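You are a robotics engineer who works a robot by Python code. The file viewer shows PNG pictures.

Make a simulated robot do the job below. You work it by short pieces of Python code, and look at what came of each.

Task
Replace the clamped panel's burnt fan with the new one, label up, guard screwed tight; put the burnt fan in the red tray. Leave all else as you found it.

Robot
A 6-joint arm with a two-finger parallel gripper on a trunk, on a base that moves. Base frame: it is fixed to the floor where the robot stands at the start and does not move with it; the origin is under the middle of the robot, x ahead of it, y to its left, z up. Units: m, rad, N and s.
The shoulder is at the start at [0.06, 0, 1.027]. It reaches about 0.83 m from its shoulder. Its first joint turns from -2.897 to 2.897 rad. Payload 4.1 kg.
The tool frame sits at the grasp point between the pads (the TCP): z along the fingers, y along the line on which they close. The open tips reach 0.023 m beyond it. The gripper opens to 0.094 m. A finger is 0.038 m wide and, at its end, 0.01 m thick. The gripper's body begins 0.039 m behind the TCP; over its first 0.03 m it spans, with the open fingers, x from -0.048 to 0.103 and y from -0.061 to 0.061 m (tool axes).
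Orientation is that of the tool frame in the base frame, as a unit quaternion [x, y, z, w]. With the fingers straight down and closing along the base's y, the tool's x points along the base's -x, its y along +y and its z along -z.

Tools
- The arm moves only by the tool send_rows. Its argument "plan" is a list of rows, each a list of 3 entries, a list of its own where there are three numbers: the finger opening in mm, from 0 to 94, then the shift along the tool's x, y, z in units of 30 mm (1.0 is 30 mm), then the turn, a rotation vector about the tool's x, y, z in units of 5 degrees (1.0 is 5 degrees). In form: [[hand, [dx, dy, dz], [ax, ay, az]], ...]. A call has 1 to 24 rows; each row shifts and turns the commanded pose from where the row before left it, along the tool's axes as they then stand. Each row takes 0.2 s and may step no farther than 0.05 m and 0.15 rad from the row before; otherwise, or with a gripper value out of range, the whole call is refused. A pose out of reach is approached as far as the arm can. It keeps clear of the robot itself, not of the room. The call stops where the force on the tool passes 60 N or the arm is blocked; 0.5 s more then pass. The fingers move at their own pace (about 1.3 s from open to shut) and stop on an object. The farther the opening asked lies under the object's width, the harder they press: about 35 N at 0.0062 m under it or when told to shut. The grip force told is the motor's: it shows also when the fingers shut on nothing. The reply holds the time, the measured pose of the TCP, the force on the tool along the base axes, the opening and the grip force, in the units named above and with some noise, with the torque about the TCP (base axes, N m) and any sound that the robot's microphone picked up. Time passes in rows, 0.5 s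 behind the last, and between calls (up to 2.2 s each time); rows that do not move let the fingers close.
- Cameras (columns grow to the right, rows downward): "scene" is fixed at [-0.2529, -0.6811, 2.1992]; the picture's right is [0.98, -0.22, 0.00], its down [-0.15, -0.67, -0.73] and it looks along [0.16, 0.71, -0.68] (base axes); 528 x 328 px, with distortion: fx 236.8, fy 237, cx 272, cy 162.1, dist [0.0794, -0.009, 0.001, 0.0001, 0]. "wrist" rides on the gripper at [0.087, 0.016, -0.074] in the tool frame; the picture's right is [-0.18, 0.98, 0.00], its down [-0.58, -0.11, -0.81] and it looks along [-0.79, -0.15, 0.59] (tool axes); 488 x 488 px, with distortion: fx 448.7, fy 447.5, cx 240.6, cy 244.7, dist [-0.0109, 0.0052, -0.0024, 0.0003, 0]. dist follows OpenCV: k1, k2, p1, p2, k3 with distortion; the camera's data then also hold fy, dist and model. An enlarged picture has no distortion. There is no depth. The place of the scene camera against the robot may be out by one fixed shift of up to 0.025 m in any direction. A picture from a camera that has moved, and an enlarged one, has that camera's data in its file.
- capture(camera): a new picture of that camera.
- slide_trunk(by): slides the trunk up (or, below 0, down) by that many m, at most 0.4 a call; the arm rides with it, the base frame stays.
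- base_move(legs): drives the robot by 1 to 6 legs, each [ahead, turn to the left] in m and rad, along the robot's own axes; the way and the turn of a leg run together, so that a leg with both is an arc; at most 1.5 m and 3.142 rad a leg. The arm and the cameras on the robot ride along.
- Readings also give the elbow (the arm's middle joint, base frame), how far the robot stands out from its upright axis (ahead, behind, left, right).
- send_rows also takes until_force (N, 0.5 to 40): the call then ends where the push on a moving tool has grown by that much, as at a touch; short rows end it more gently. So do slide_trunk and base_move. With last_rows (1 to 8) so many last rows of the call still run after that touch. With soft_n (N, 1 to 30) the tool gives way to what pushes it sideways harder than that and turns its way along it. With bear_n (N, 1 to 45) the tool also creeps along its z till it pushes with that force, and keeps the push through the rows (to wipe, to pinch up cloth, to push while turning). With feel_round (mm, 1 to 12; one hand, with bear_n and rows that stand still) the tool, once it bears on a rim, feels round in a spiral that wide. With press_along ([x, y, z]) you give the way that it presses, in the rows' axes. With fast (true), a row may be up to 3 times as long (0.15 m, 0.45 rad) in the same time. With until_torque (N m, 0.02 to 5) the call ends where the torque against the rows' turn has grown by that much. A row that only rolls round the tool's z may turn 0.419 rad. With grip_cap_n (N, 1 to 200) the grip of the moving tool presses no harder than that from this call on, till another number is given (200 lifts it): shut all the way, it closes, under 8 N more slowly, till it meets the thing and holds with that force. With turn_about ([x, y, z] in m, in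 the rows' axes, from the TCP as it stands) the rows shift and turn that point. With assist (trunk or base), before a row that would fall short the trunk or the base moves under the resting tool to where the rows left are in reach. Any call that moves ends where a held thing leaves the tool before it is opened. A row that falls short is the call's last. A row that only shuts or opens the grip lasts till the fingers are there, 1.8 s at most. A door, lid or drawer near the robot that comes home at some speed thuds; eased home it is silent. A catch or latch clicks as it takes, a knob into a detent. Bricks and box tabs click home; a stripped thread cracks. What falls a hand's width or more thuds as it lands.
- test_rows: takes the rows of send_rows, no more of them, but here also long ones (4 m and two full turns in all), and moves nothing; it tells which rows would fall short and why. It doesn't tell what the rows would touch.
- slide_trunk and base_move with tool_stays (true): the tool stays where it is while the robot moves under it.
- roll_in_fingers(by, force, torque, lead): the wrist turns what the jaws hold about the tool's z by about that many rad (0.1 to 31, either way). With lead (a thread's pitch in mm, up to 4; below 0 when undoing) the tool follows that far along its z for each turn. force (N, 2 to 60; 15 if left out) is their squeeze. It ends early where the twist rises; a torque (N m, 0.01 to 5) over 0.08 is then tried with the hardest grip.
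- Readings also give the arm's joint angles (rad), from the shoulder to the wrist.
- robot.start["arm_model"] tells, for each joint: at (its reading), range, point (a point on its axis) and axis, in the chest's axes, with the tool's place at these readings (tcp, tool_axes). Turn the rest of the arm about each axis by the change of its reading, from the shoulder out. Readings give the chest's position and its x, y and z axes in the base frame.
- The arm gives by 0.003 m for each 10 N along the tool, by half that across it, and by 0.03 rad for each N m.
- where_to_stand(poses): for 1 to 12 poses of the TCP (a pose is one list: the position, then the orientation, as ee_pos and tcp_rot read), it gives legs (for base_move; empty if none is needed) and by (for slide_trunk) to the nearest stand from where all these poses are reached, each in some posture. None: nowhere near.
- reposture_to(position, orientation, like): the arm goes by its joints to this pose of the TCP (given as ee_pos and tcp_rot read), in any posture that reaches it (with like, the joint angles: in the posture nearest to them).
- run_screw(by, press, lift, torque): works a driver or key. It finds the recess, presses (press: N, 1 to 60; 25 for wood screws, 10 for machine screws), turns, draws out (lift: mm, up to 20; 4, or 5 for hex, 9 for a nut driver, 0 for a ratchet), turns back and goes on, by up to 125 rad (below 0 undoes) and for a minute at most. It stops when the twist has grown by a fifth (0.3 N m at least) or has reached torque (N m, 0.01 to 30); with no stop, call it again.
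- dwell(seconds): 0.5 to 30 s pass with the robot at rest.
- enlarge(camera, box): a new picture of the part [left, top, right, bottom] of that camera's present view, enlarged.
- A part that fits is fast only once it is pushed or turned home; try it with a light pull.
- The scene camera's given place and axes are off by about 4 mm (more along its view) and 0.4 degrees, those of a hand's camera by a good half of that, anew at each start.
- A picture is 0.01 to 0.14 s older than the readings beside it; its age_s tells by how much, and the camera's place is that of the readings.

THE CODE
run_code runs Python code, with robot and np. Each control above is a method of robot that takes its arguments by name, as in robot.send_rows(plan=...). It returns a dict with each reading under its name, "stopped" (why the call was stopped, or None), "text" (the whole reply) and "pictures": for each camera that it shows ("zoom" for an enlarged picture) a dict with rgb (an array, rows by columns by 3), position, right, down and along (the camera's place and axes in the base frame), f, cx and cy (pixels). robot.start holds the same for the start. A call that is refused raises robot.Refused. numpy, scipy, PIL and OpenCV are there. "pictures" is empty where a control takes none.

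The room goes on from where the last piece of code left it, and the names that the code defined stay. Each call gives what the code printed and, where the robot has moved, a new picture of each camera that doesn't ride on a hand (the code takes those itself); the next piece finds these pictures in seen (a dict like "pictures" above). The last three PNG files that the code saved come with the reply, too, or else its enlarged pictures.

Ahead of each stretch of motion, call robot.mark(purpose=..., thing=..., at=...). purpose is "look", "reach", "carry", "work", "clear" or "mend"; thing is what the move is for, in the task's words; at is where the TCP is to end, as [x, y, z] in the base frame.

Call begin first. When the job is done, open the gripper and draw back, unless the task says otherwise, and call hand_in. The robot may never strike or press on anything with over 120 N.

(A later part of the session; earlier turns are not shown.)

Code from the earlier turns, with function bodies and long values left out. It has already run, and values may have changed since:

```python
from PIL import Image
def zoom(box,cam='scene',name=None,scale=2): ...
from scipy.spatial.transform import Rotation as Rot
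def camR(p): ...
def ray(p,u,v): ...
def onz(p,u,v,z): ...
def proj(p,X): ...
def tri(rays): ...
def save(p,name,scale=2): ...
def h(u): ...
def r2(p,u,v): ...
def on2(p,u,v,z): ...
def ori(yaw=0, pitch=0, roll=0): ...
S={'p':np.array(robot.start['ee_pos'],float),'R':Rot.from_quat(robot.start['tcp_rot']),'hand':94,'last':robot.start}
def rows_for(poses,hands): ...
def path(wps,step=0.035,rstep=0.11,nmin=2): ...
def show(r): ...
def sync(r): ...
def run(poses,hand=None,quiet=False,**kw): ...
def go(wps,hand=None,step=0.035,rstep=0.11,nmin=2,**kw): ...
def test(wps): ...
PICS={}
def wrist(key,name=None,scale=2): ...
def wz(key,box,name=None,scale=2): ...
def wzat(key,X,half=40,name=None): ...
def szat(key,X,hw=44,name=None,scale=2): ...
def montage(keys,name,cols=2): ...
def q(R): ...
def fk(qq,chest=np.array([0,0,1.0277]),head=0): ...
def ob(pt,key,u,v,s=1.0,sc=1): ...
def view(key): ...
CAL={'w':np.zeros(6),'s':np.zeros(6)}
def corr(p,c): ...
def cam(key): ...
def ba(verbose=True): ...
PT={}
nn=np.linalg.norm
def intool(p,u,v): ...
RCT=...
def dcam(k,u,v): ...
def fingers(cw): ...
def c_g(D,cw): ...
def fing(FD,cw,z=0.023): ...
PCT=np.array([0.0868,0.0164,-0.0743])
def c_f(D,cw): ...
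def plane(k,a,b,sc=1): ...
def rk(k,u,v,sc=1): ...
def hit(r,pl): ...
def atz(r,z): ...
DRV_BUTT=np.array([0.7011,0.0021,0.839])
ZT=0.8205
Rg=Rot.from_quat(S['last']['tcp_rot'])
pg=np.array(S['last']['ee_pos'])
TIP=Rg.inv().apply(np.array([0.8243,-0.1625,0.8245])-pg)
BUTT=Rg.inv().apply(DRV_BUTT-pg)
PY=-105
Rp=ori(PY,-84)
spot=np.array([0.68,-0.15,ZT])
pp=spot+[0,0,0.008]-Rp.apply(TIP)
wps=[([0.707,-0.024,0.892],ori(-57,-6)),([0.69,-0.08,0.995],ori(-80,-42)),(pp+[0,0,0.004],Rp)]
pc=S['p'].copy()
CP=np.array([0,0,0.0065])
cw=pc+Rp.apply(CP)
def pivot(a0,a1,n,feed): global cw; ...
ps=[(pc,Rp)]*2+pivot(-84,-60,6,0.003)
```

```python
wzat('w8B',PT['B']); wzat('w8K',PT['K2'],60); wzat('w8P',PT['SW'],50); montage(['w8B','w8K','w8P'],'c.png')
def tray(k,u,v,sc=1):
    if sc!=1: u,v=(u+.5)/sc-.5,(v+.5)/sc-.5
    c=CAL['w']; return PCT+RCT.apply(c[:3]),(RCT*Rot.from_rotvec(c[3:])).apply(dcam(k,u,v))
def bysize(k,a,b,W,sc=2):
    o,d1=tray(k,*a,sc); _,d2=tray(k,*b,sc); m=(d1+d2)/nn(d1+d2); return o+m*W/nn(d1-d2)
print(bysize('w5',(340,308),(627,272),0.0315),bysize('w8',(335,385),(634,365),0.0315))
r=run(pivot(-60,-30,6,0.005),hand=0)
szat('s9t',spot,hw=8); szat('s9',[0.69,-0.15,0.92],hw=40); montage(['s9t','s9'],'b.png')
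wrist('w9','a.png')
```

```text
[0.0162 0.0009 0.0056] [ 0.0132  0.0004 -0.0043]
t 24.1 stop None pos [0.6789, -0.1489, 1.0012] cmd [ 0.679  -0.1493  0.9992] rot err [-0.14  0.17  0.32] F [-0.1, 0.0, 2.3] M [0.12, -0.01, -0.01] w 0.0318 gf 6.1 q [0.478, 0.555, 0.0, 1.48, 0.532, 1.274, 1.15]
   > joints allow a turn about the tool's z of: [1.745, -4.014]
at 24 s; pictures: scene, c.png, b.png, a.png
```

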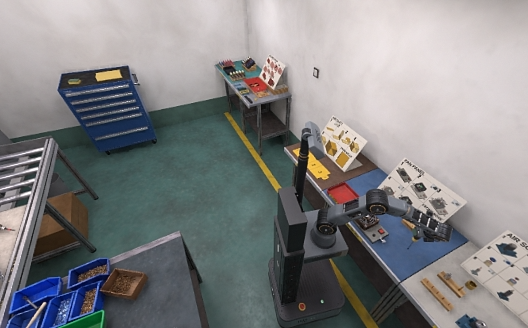

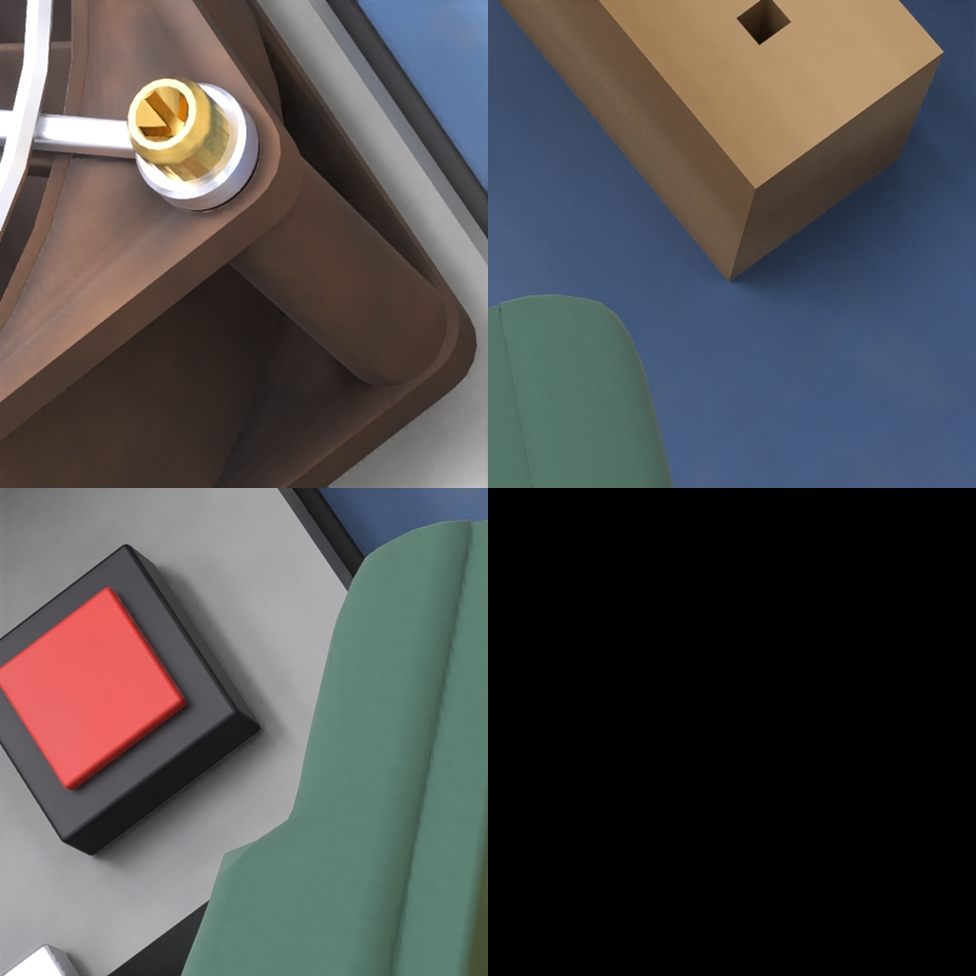

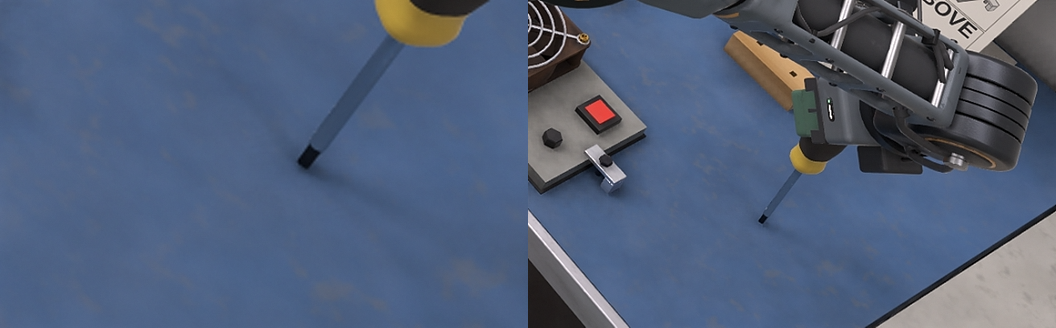

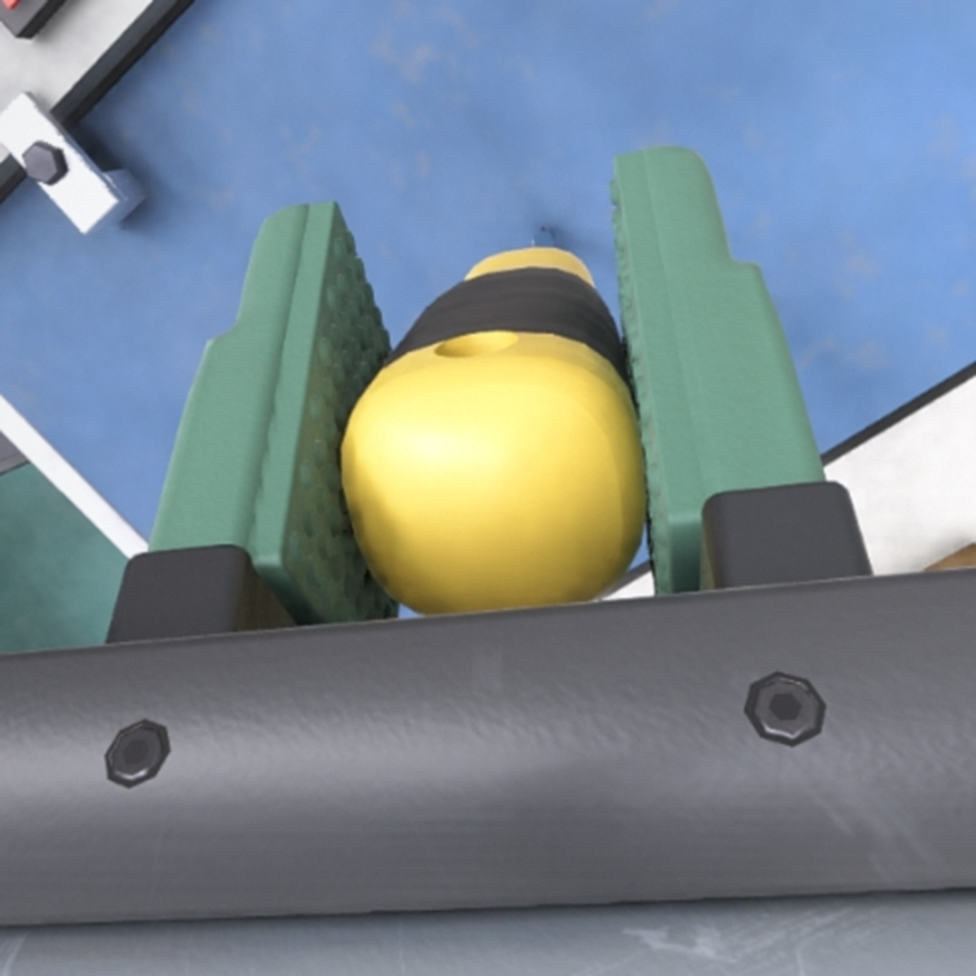

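```python
ob('B','w6B',246,221,1.5);ob('D','w6D',738,218,1.5);ob('N1','w6N',343,909,1.5);ob('N4','w6N',92,657,1.5);ob('N2','w6N2',897,618,1.5);ob('N4','s2N',610,124)
ob('NC','w6N',440.5,634);ob('NC','s1fan',785,473,1,3)
ob('B','w8B',162,112,1.5);ob('H2','w8K',763.5,20);ob('K2','w8K',755,189);ob('K3','w8K',944,52);ob('SW','w8P',236,713,2);ob('K5','w8K',731,281);ob('K5','w3K',74,233);ob('K0','w4K',353,189)
CONS=[c_f,c_g,lambda D,cw:[(D['K0'][2]-0.8205)/.001,(D['K0'][2]-D['K5'][2])/.0002]]
V=ba(); print({k:(v*1e3).round(2) for k,v in V.items()})
print(bysize('w9',(342,475),(646,470),0.0315))
wz('w9T',[232,78,312,158],'a.png')
print(atz(rk('s9t',303,164),ZT),atz(rk('s7t',304,158),ZT),atz(rk('w9',546,231,2),ZT))
for k in ('w1','w2','w3','w4','w5','w6','w8','w9'): print(k,Rot.from_quat(PICS[k]['rot']).apply(PCT)+PICS[k]['tcp']-PICS[k]['position'])
```

```text
cost 46.1257759634752 n 79
w [-2.4129  0.6393  6.6376 -1.0459  1.3043 -0.4807] [0.3611 0.3423 0.3999 0.9045 0.9489 1.06  ]
s [-18.6368   3.6388  -5.0038   1.4379  -1.0473  -2.7214] [2.9618 3.1958 3.2996 1.8036 2.0771 1.1685]
A [0.4565 0.1096 0.8819] [0.4 0.4 0.4]
B [0.5843 0.0339 0.8819] [0.3 0.3 0.3]
C [0.4826 0.0078 0.8776] [0.4 0.3 0.4]
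D [0.5584 0.1355 0.8776] [0.3 0.3 0.4]
DH [ 0.7111 -0.0082  0.8522] [0.5 0.3 0.5]
H1 [0.775  0.0077 0.8484] [0.4 0.3 0.4]
H2 [ 0.7848 -0.0312  0.8485] [0.3 0.3 0.3]
K0 [0.7549 0.0232 0.8205] [0.4 0.3 0.3]
K1 [0.7548 0.0231 0.8484] [0.4 0.3 0.3]
K2 [ 0.7743 -0.0545  0.8484] [0.3 0.3 0.3]
K3 [ 0.8054 -0.0466  0.8484] [0.4 0.3 0.3]
K4 [0.7857 0.0309 0.8484] [0.5 0.3 0.4]
K5 [ 0.7746 -0.0546  0.8204] [0.3 0.3 0.3]
N1 [0.6547 0.1159 0.8584] [0.3 0.3 0.4]
N2 [0.7544 0.1488 0.8584] [0.4 0.4 0.4]
N4 [0.6216 0.2157 0.8583] [0.4 0.7 0.6]
NC [0.688  0.1821 0.8594] [0.4 0.7 0.6]
P1 [ 0.6184 -0.0478  0.8365] [0.3 0.2 0.4]
P2 [ 0.4926 -0.0802  0.8365] [0.4 0.4 0.4]
SH [ 0.8476 -0.1013  0.8257] [0.5 0.4 0.5]
SW [ 0.5949 -0.038   0.8441] [0.3 0.2 0.4]
T0 [ 0.5286 -0.3109  0.8179] [1.7 0.7 2. ]
T1 [ 0.6252 -0.325   0.8202] [1.5 0.7 1.3]
T2 [ 0.6612 -0.3165  0.833 ] [1.8 0.7 1.5]
big [('K0', 's1blk', [-0.8, 2.0])]
{'w0': array([ 0.05,  0.06,  0.  , -0.31,  0.29, -0.04]), 'w1': array([ 0.27, -0.24,  0.18,  0.9 ,  1.32, -0.36]), 'w2': array([-0.21,  0.33, -0.15, -1.07, -0.84, -0.13]), 'w3': array([-0.08, -0.02, -0.08,  0.17, -0.25, -0.13]), 'w4': array([-0.12, -0.01,  0.06, -0.02, -0.2 , -0.07]), 'w6': array([-0.17,  0.03, -0.1 ,  0.14, -0.98, -0.04]), 'w8': array([ 0.26, -0.05,  0.15, -0.  ,  0.81,  0.63])}
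[ 0.0077  0.0005 -0.0136]
[ 0.6775 -0.1523  0.8205] [ 0.6793 -0.1503  0.8205] [ 0.6778 -0.152   0.8205]
w1 [-0.0008 -0.0011 -0.0011]
w2 [-0.0002 -0.0002 -0.0002]
w3 [ 0.0004 -0.0009 -0.001 ]
w4 [ 0.0004 -0.0006 -0.0007]
w5 [-0.0002  0.0002  0.0009]
w6 [-0.0002 -0.0007  0.0004]
w8 [ 0.0004 -0.0012 -0.002 ]
w9 [ 0.0003 -0.001  -0.0005]
at 24 s; pictures: a.png
```

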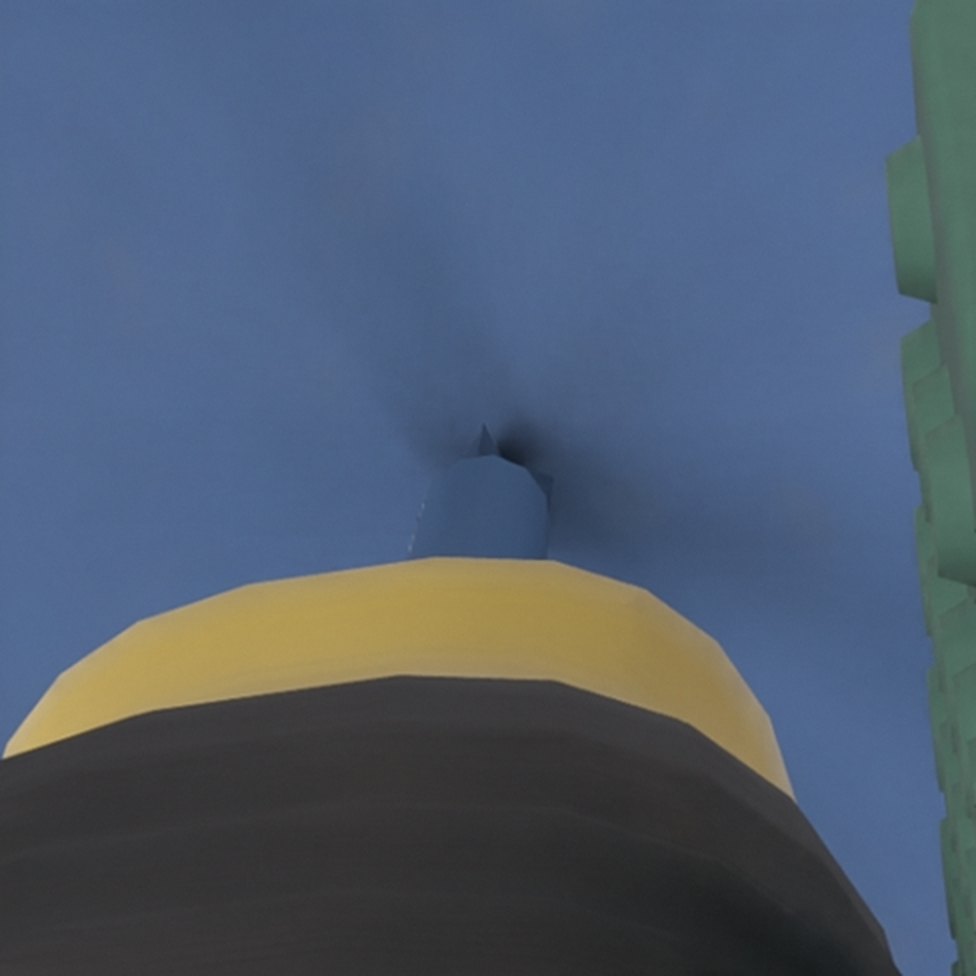

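```python
p0=S['p'].copy(); p1=np.array([0.6778,-0.1542,0.990])
ps=[]
for i in range(1,8):
    s=[.16,.33,.5,.67,.83,.95,1][i-1]; q_=p0+(p1-p0)*s; q_[2]=p0[2]+(p1[2]-p0[2])*s**0.55
    ps.append((q_,ori(PY,-30+30*s)))
r=run(ps,hand=0)
szat('s10t',spot,hw=8); szat('s10',[0.69,-0.15,0.92],hw=40); szat('s10h',[0.68,-0.15,0.97],hw=12); wz('w10T',[200,0,280,80]); montage(['s10t','s10','s10h','w10T'],'b.png')
wrist('w10','a.png')
```

```text
t 25.8 stop None pos [0.6769, -0.1539, 0.993] cmd [ 0.6778 -0.1542  0.99  ] rot err [ 0.07 -0.09  0.21] F [-0.2, -0.1, 4.7] M [0.05, -0.02, 0.0] w 0.0318 gf 6.5 q [0.314, 0.503, 0.0, 1.517, 0.0, 1.124, 1.518]
   > joints allow a turn about the tool's z of: [1.396, -4.538]
at 26 s; pictures: scene, b.png, a.png
```

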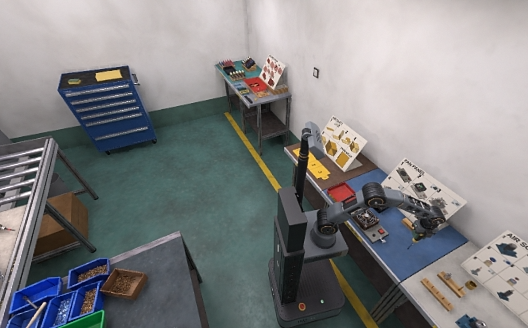

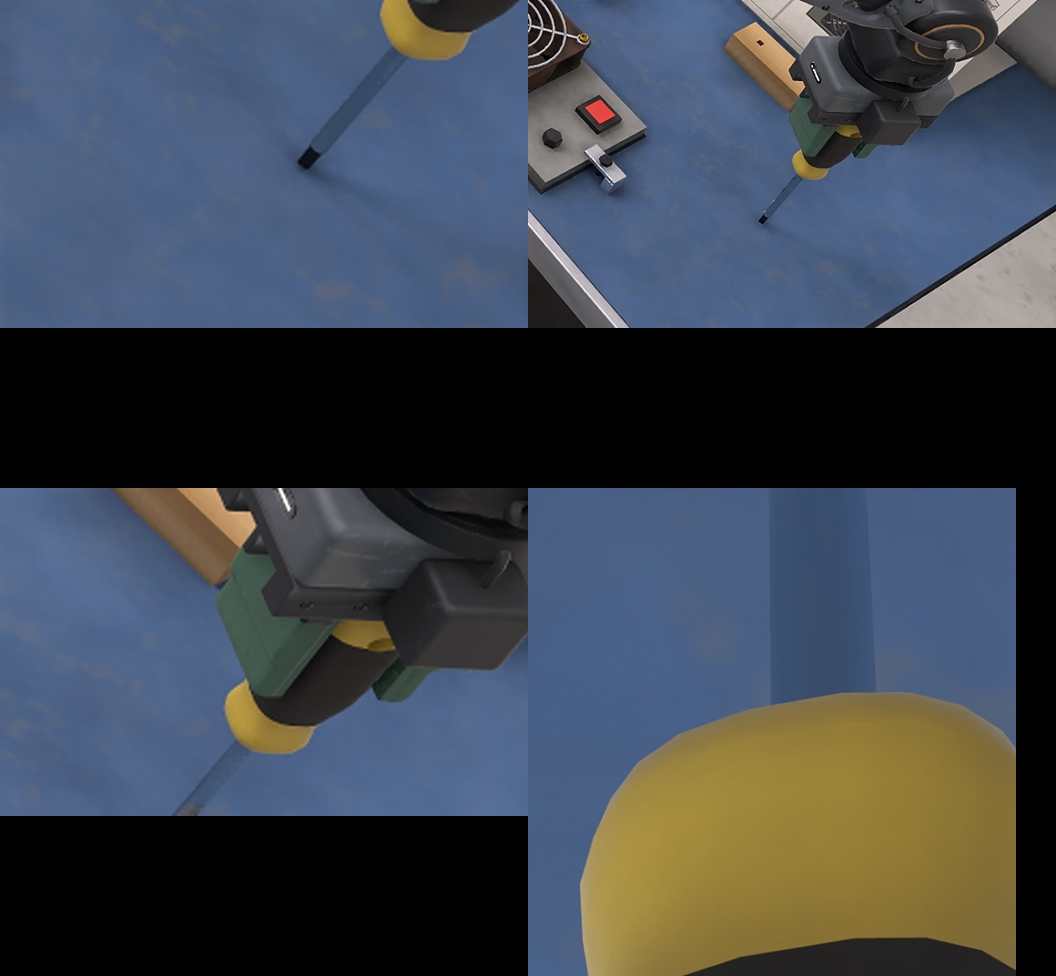

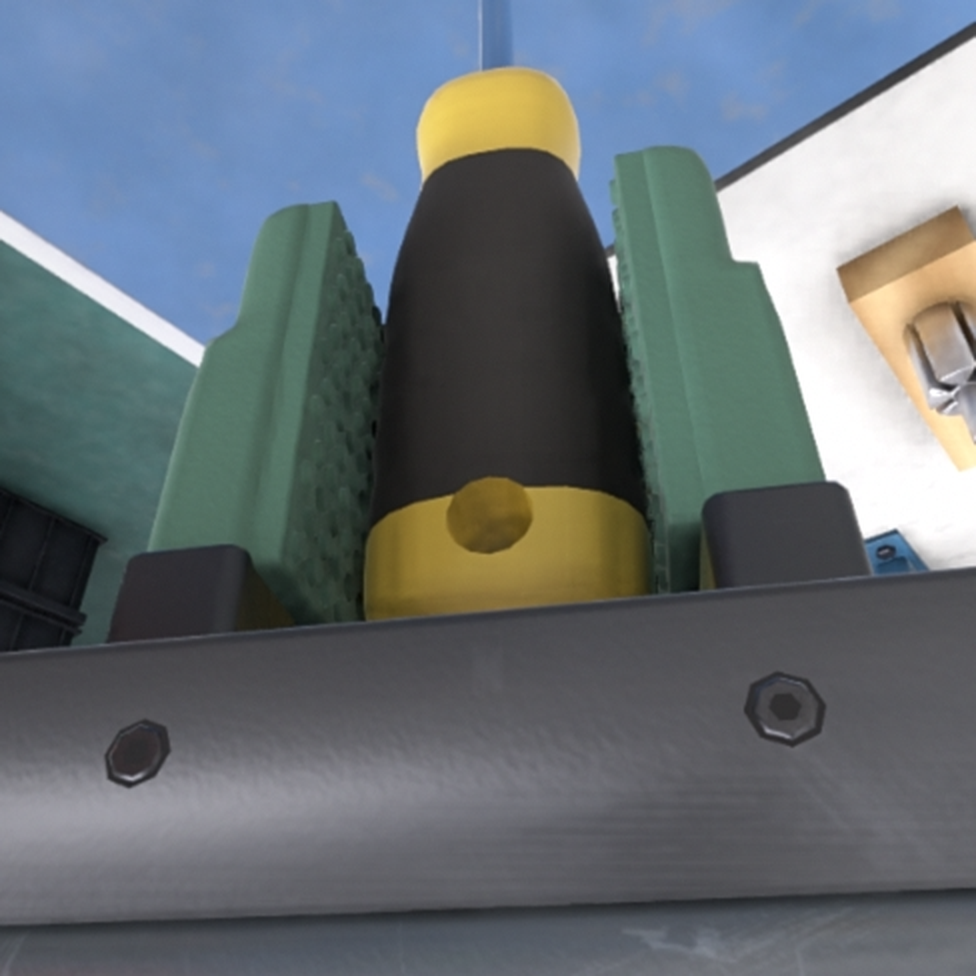

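```python
def toolpose(k):
    p=PICS[k]; R=Rot.from_matrix(camR(p))*RCT.inv(); return np.array(p['position'])-R.apply(PCT),R
tp,tR=toolpose('w10'); print(tp)
pl=(tp,tR.apply([0,1,0]))
for k,u,v in [('s10t',303.5,164),('s10t',313,152),('s10t',398,53),('s10h',242,747-488),('s10h',187,815-488)]:
    X=hit(rk(k,u,v),pl); print(X,tR.inv().apply(X-tp))
print(atz(rk('s10t',303.5,164),ZT),tR.inv().apply(atz(rk('s10t',303.5,164),ZT)-tp))
print(bysize('w10',(366,545),(648,525),0.0315),bysize('w10',(417,140),(579,128),0.030))
# finger corner seen by the scene camera, as a check
pl2=(tp+tR.apply([0,-0.0259,0]),tR.apply([0,1,0]))
for u,v in [(217,597-488),(256,692-488)]: print(tR.inv().apply(hit(rk('s10h',u,v),pl2)-tp))
o,d=tray('w10',490,514,2); print([o+d*(z-o[2])/d[2] for z in (-0.02,-0.017,-0.014)])
o,d=tray('w5',513,424,2); print([o+d*(z-o[2])/d[2] for z in (-0.008,-0.009,-0.010)])
```

```text
[ 0.6768 -0.1518  0.9941]
[ 0.6764 -0.1531  0.8223] [-0.0009  0.      0.1718]
[ 0.6764 -0.1532  0.8317] [-0.001   0.      0.1624]
[ 0.6757 -0.156   0.9102] [-0.0041 -0.      0.0839]
[ 0.6757 -0.1559  0.9101] [-0.004  0.     0.084]
[ 0.6759 -0.1551  0.859 ] [-0.0031 -0.      0.1351]
[ 0.6776 -0.1524  0.8205] [0.0001 0.001  0.1736]
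[-0.0021  0.0002 -0.0151] [-0.0125 -0.0015  0.081 ]
[ 0.017  -0.0259  0.0195]
[-0.0199 -0.0259  0.0202]
[array([ 0.0093,  0.0004, -0.02  ]), array([ 0.005 , -0.0004, -0.017 ]), array([ 0.0008, -0.0011, -0.014 ])]
[array([ 0.0086,  0.0028, -0.008 ]), array([ 0.0097,  0.003 , -0.009 ]), array([ 0.0109,  0.0031, -0.01  ])]
at 26 s; pictures: none, as the robot has not moved
```

```python
B=PT['B'].copy(); A=PT['A'].copy(); LT=0.1735
robot.mark(purpose='carry',thing='screwdriver to the far guard screw',at=[B[0],B[1],B[2]+LT+0.007])
r=run([(S['p'],S['R'])]*2,hand=0,grip_cap_n=200)
r=go([([0.67,-0.135,1.035],ori(-100)),([0.62,-0.03,1.082],ori(-80)),([B[0],B[1],B[2]+LT+0.008],ori(-70))],step=0.028)
szat('s11',B+[0,0,0.035],hw=8,name='b.png',scale=3); wrist('w11')
print(toolpose('w11')[0])
```

```text
t 26.5 stop None pos [0.6768, -0.1543, 0.993] cmd [ 0.6778 -0.1542  0.99  ] rot err [-0.16  0.02  0.21] F [-0.3, 0.3, 3.8] M [0.05, 0.04, -0.02] w 0.0313 gf 33.4 q [0.314, 0.503, 0.0, 1.517, -0.003, 1.122, 1.52]
   > mean force: [-0.25, 0.28, 4.71]
   > joints allow a turn about the tool's z of: [1.396, -4.538]
t 29.0 stop None pos [0.5827, 0.0354, 1.0647] cmd [0.5843 0.0339 1.0634] rot err [0.26 0.38 0.2 ] F [-0.1, -0.1, -1.2] M [-0.01, 0.0, 0.0] w 0.0313 gf 33.3 q [-0.082, 0.079, 0.0, 1.881, 0.003, 1.189, 1.304]
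   > joints allow a turn about the tool's z of: [1.571, -4.189]
[0.5833 0.0345 1.0647]
at 29 s; pictures: scene, b.png
```

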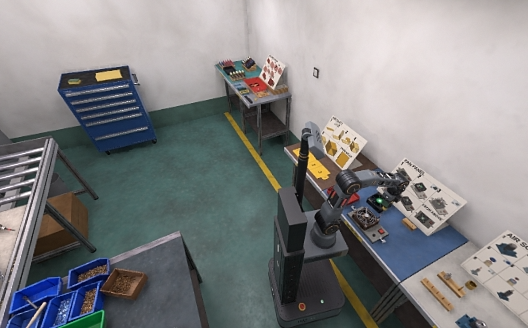

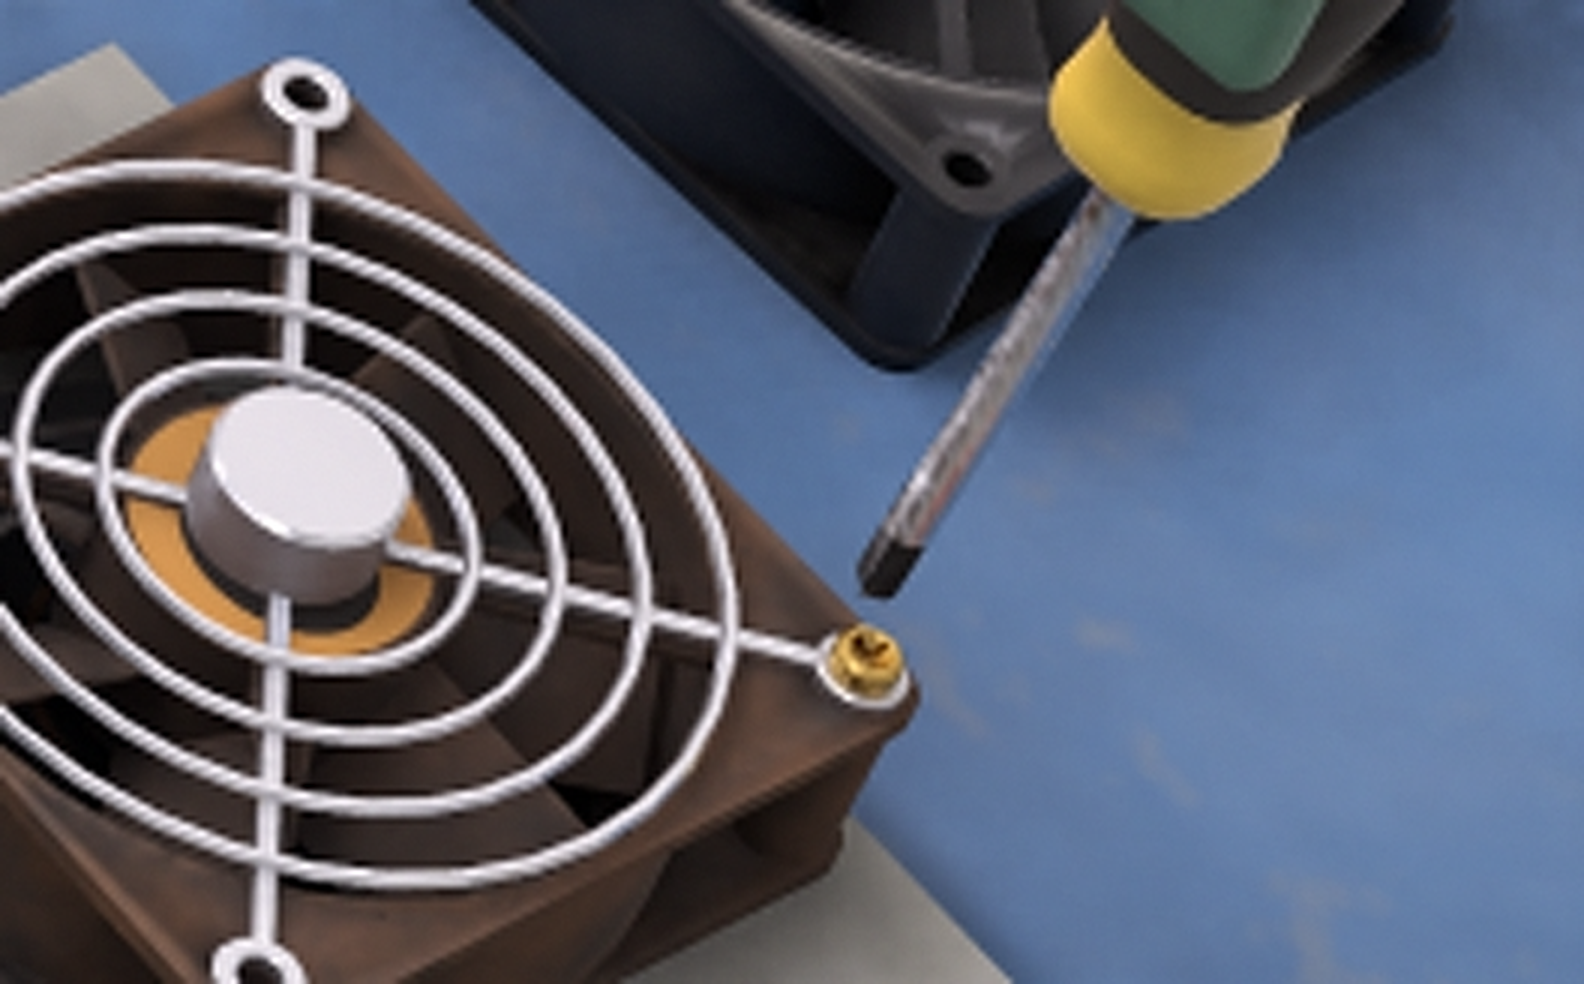

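```python
tp,tR=toolpose('w11')
tipw=atz(rk('s11',876,586,3),tp[2]-LT); Bs=atz(rk('s11',871,648,3),B[2]); print(tipw,Bs,tipw-Bs,tp+tR.apply([0,0,LT]))
e=(tipw-Bs); e[2]=0
r=go([(S['p']-e-[0,0,0.004],S['R'])])
szat('s12',B+[0,0,0.035],hw=8,name='b.png',scale=3); wrist('w12')
tp,tR=toolpose('w12'); print(tp,tp+tR.apply([0,0,LT]))
```

```text
[0.5842 0.0377 0.8912] [0.5844 0.0341 0.8819] [-0.0002  0.0036  0.0092] [0.5822 0.0346 0.8912]
t 29.9 stop None pos [0.5828, 0.0329, 1.0601] cmd [0.5845 0.0303 1.0594] rot err [0.36 0.31 0.11] F [-0.2, -0.1, -0.8] M [0.01, 0.02, 0.03] w 0.0313 gf 33.4 q [-0.077, 0.084, 0.0, 1.888, 0.003, 1.176, 1.299]
   > joints allow a turn about the tool's z of: [1.571, -4.189]
[0.5851 0.0328 1.0612] [0.584  0.0329 0.8877]
at 30 s; pictures: scene, b.png
```

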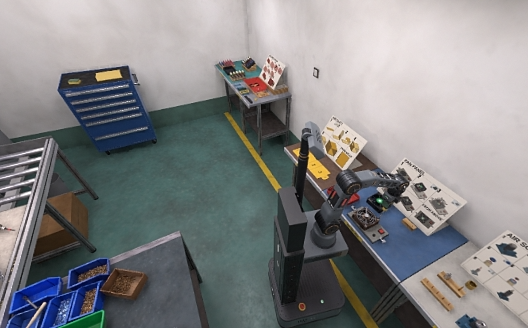

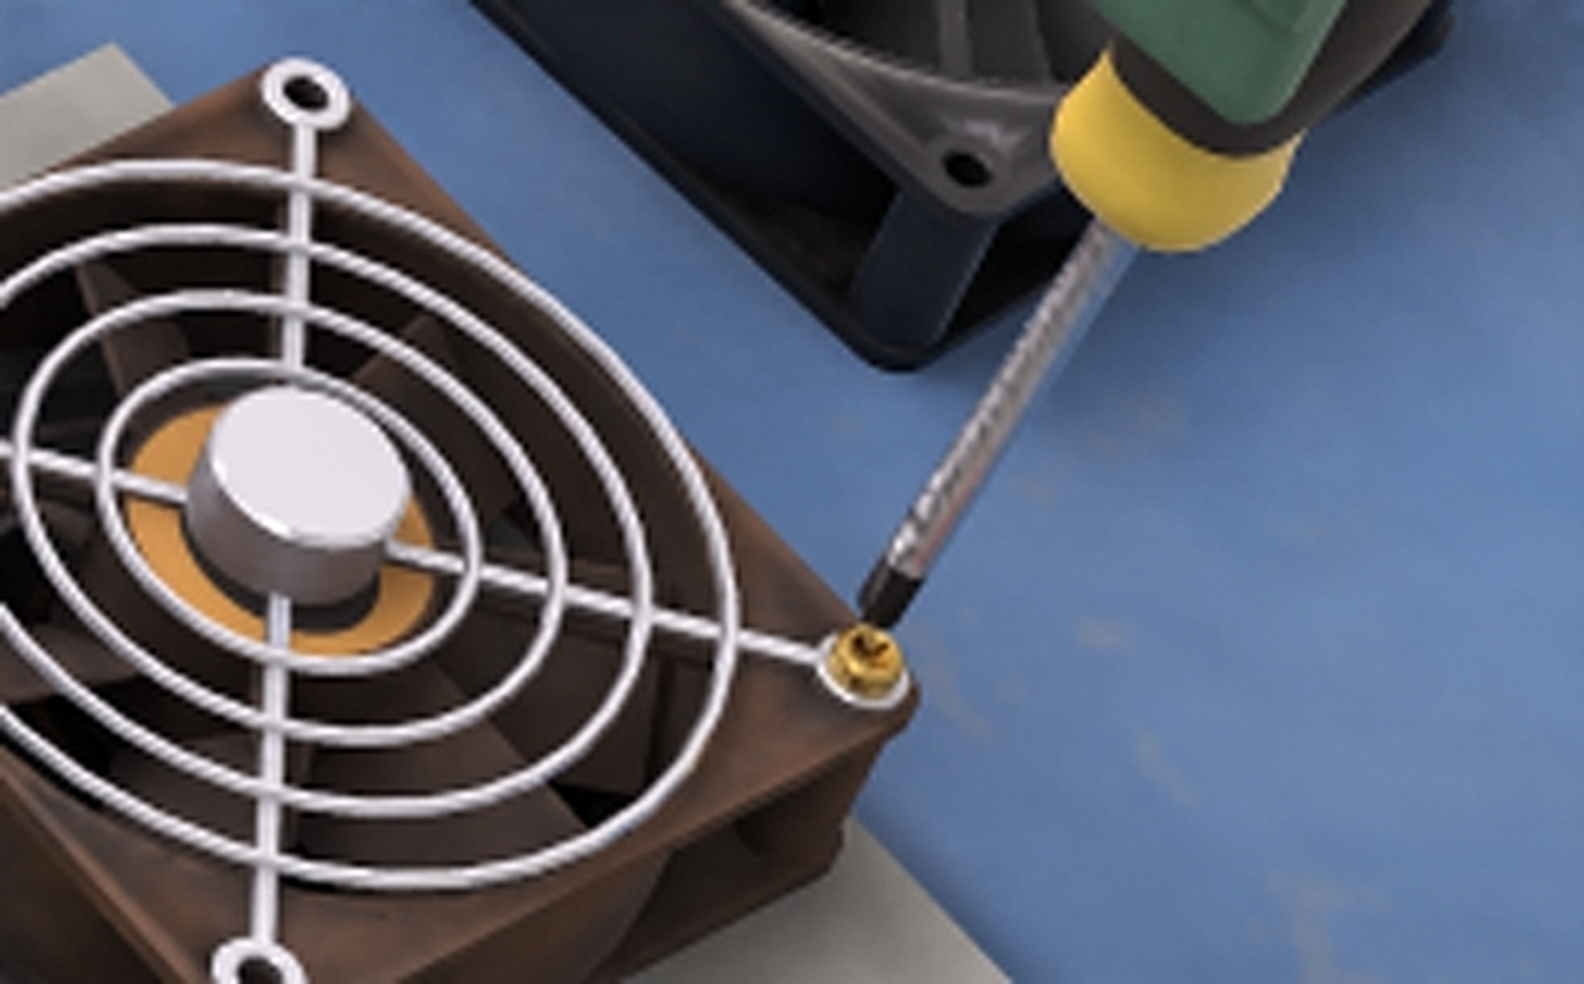

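```python
print(atz(rk('s12',877,616,3),0.8872)-Bs)
robot.mark(purpose='work',thing='far guard screw: undo',at=[B[0],B[1],B[2]+LT])
r=robot.run_screw(by=-25,press=10,lift=4)
print(r['text']); sync(r)
szat('s13',B+[0,0,0.035],hw=8,name='b.png',scale=3); wrist('w13','a.png',1)
```

```text
[-0.      0.0015  0.0053]
clock: 87.0
ee_pos: [0.5849, 0.036, 1.0569]
tcp_rot: [0.937, -0.349, -0.004, 0.002]
force: [0.2, 0.1, -1.7]
moment: [-0.01, 0.01, 0.02]
grip_width: 0.0313
gripper_force: 33.8
joint angles: [-0.084, 0.093, 0.0, 1.885, 0.0, 1.173, -2.34]
elbow: [0.2627, 0.0051, 1.3322]
trunk travel left (down, up): [-0.457, 0.133]
robot x, y, heading: [0.1413, 0.0009, 0.004]
stands out: [0.526, 0.255, 0.275, 0.268]
chest position: [0.14, 0.0006, 1.0275]
chest axes: [[1.0, 0.0036, 0.0], [-0.0036, 1.0, -0.0001], [0.0, 0.0001, 1.0]]
turned: -8.43
at 87 s; pictures: scene, b.png, a.png
```

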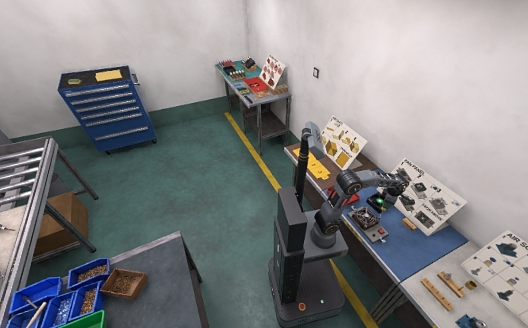

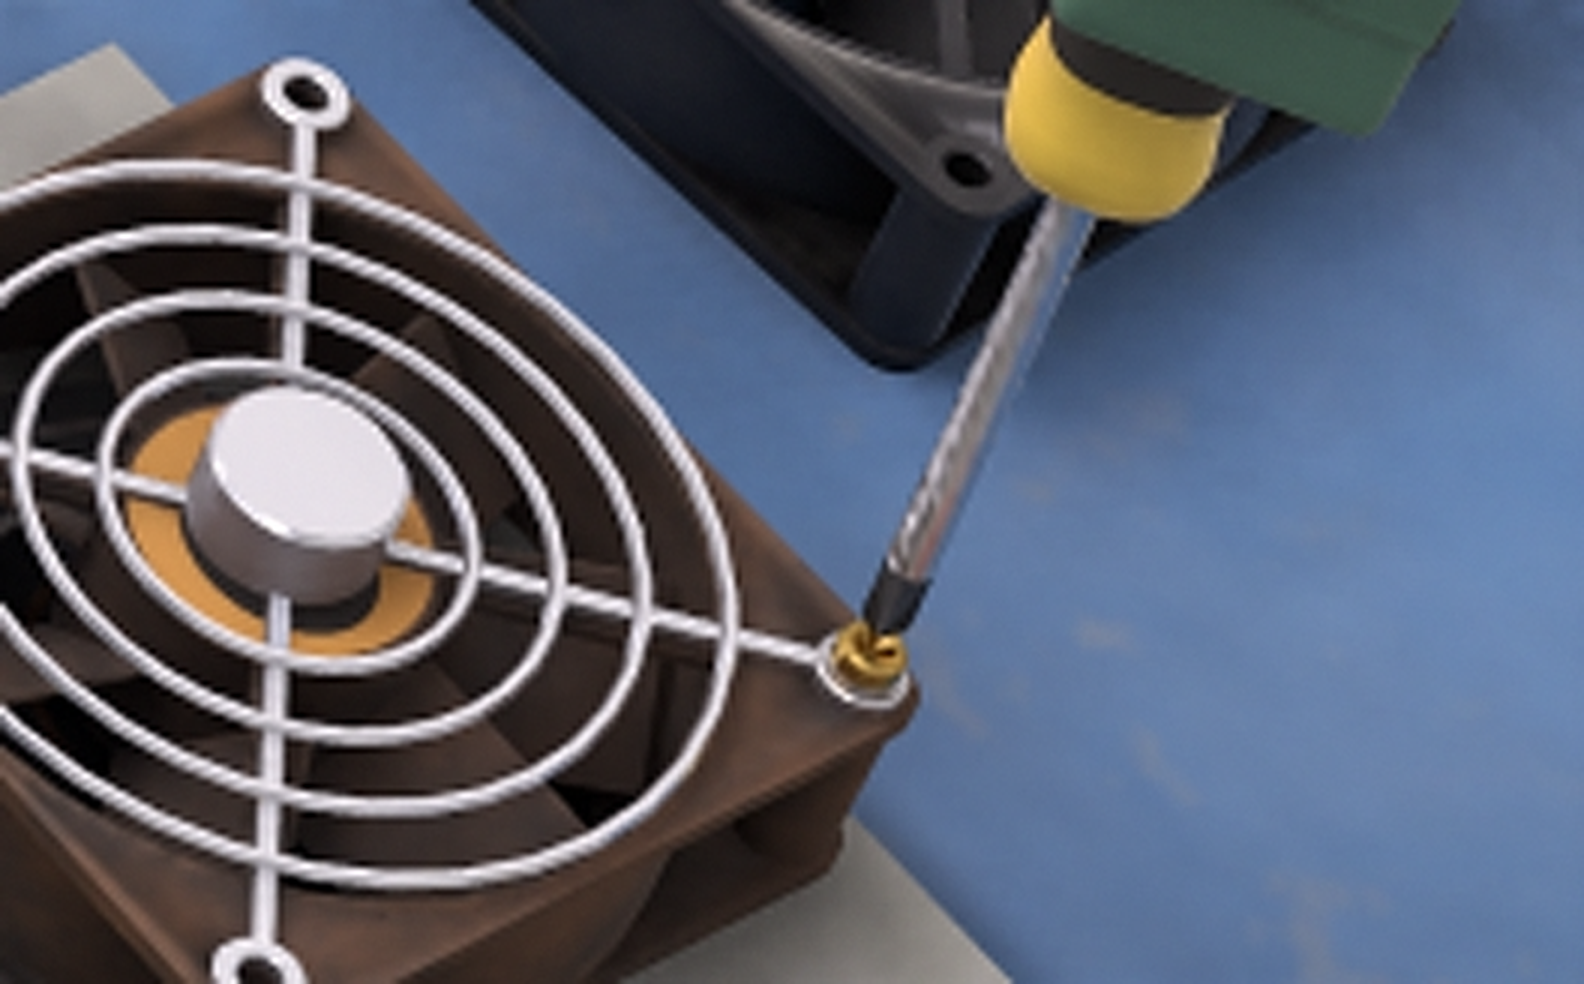

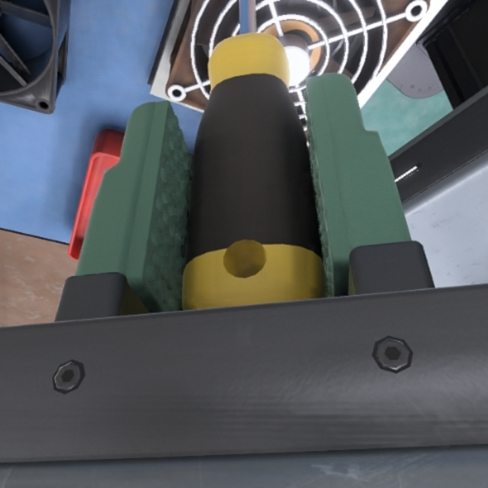

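```python
import time; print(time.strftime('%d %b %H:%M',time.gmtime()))
wzat('w13D',PT['D']); wzat('w13C',PT['C']); wzat('w13N',PT['N4']); wzat('w13A',PT['A']); montage(['w13D','w13C','w13N','w13A'],'a.png')
r=robot.run_screw(by=-25,press=10,lift=4)
print(r['text']); sync(r)
szat('s14',B+[0,0,0.035],hw=8); wrist('w14')
def crops(keys,X,name,half=30,sc=6):
    ims=[]
    for k in keys:
        u,v=np.round(proj(cam(k),X)[0]).astype(int)
        ims.append(np.array(Image.fromarray(PICS[k]['rgb']).crop((u-half,v-half,u+half,v+half)).resize((2*half*sc,2*half*sc),Image.LANCZOS)))
        print(k,'origin',u-half,v-half)
    Image.fromarray(np.hstack(ims)).save(name)
crops(['s12','s13','s14'],B,'b.png')
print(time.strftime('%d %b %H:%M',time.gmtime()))
```

```text
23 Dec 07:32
clock: 136.2
ee_pos: [0.5848, 0.0353, 1.0603]
tcp_rot: [0.863, -0.505, -0.005, 0.0]
force: [0.5, 0.2, 0.0]
moment: [0.0, 0.01, -0.02]
grip_width: 0.0313
gripper_force: 33.5
joint angles: [-0.084, 0.089, 0.0, 1.885, 0.003, 1.176, -1.997]
elbow: [0.2622, 0.0071, 1.3347]
trunk travel left (down, up): [-0.457, 0.133]
robot x, y, heading: [0.1413, 0.0009, 0.004]
stands out: [0.501, 0.255, 0.275, 0.268]
chest position: [0.14, 0.0006, 1.0275]
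chest axes: [[1.0, 0.0036, -0.0001], [-0.0036, 1.0, -0.0001], [0.0001, 0.0001, 1.0]]
turned: -15.935
s12 origin 260 186
s13 origin 260 186
s14 origin 260 186
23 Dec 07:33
at 136 s; pictures: scene, a.png, b.png
```

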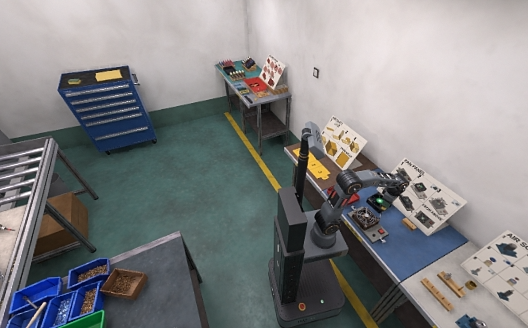

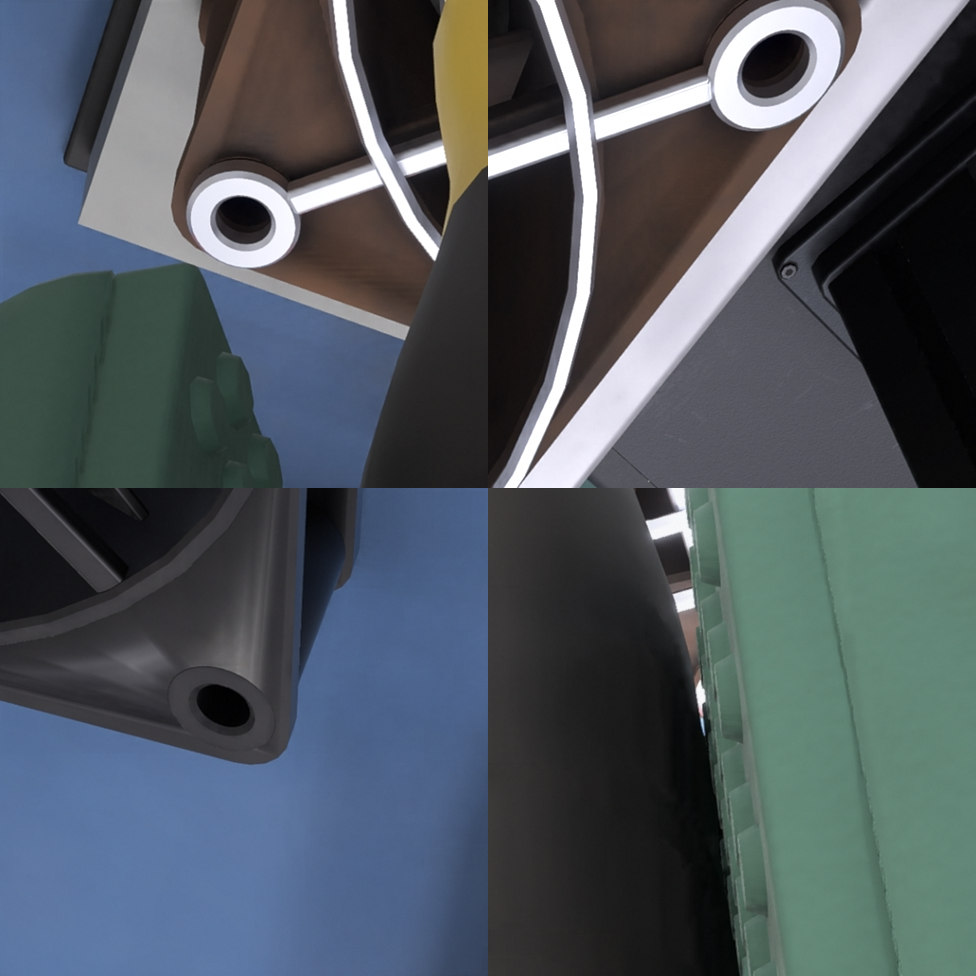

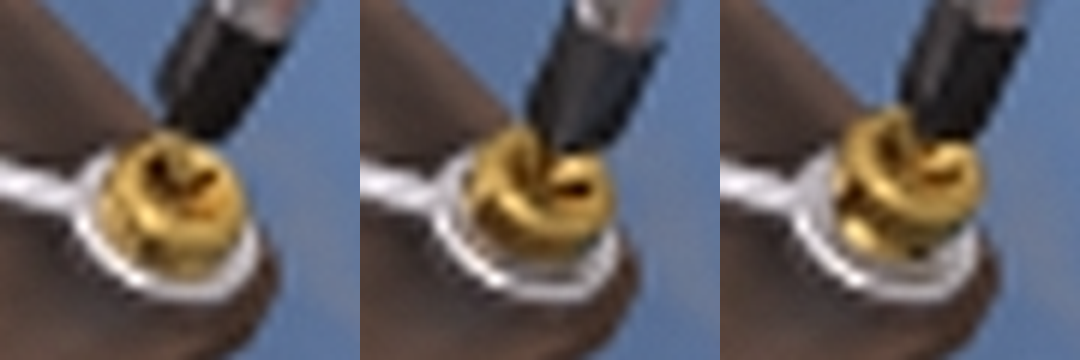

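```python
ob('D','w13D',243.5,219,1.5);ob('C','w13C',776,65,1.5);ob('N4','w13N',222,709,1.5)
print(np.diff(proj(cam('s14'),[B,B+[0,0,0.001]]),axis=0)*6)
r=robot.run_screw(by=-16,press=10,lift=4)
print(r['text']); sync(r)
szat('s15',B+[0,0,0.035],hw=8); wrist('w15','a.png',1)
crops(['s12','s14','s15'],B,'b.png')
```

```text
[[ 4.5276 -8.5752]]
clock: 183.3
ee_pos: [0.5845, 0.0349, 1.0603]
tcp_rot: [0.762, -0.648, -0.002, -0.001]
force: [-0.8, -0.3, -1.3]
moment: [0.02, 0.02, 0.0]
grip_width: 0.0313
gripper_force: 33.3
joint angles: [-0.084, 0.084, 0.0, 1.888, 0.005, 1.169, -1.646]
elbow: [0.2607, 0.0096, 1.3364]
trunk travel left (down, up): [-0.457, 0.133]
robot x, y, heading: [0.1413, 0.0009, 0.004]
stands out: [0.497, 0.255, 0.275, 0.268]
chest position: [0.14, 0.0006, 1.0275]
chest axes: [[1.0, 0.0036, 0.0], [-0.0036, 1.0, -0.0001], [0.0, 0.0001, 1.0]]
turned: -15.917
s12 origin 260 186
s14 origin 260 186
s15 origin 260 186
at 183 s; pictures: scene, a.png, b.png
```

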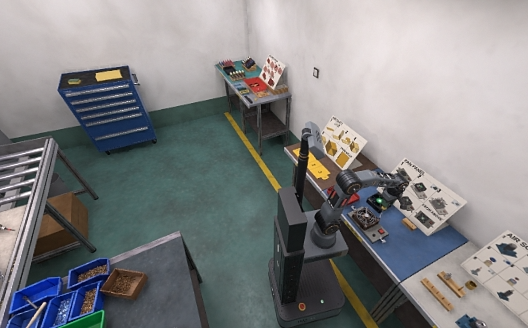

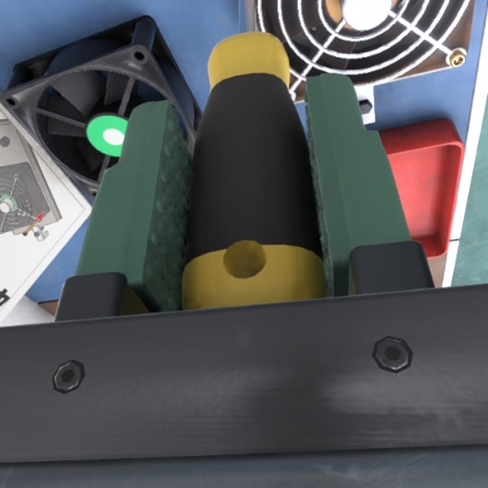

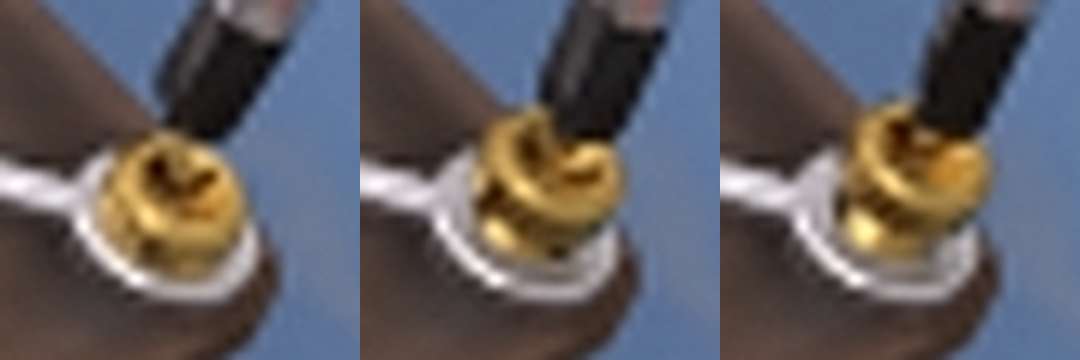

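```python
wzat('w15A',PT['A']); wzat('w15N',PT['N1']); wzat('w15N2',PT['N2']); wz('w15T',[340,110,488,258]); montage(['w15A','w15N','w15N2','w15T'],'a.png')
wz('w15F',[0,10,200,210],'b.png')
p=PICS['w15F']; Image.fromarray(((p['rgb']/255.)**0.55*255).astype(np.uint8)).resize((976,976),Image.LANCZOS).save('b.png')
def cr(u,v,o=(260,186),sc=6,W=360): return o[0]+((u%W)+.5)/sc-.5,o[1]+(v+.5)/sc-.5
rs=[]
for k,uv in [('11',((876+.5)/3-.5,(586+.5)/3-.5)),('12',cr(193,116)),('13',cr(567,133)),('14',cr(577,120)),('15',cr(955,118))]:
    tp,tR=toolpose('w'+k); tp=(tp+PICS['w'+k]['tcp'])/2; o,d=ray(cam('s'+k),*uv); rs.append((tR.inv().apply(o-tp),tR.inv().apply(d)))
print(tri(rs))
```

```text
(array([0.0018, 0.0004, 0.1711]), [0.0010009133300837906, 0.0003971818187372474, 5.170341879093187e-05, 0.00030782258421951046, 0.0012170742385501998])
at 183 s; pictures: a.png, b.png
```

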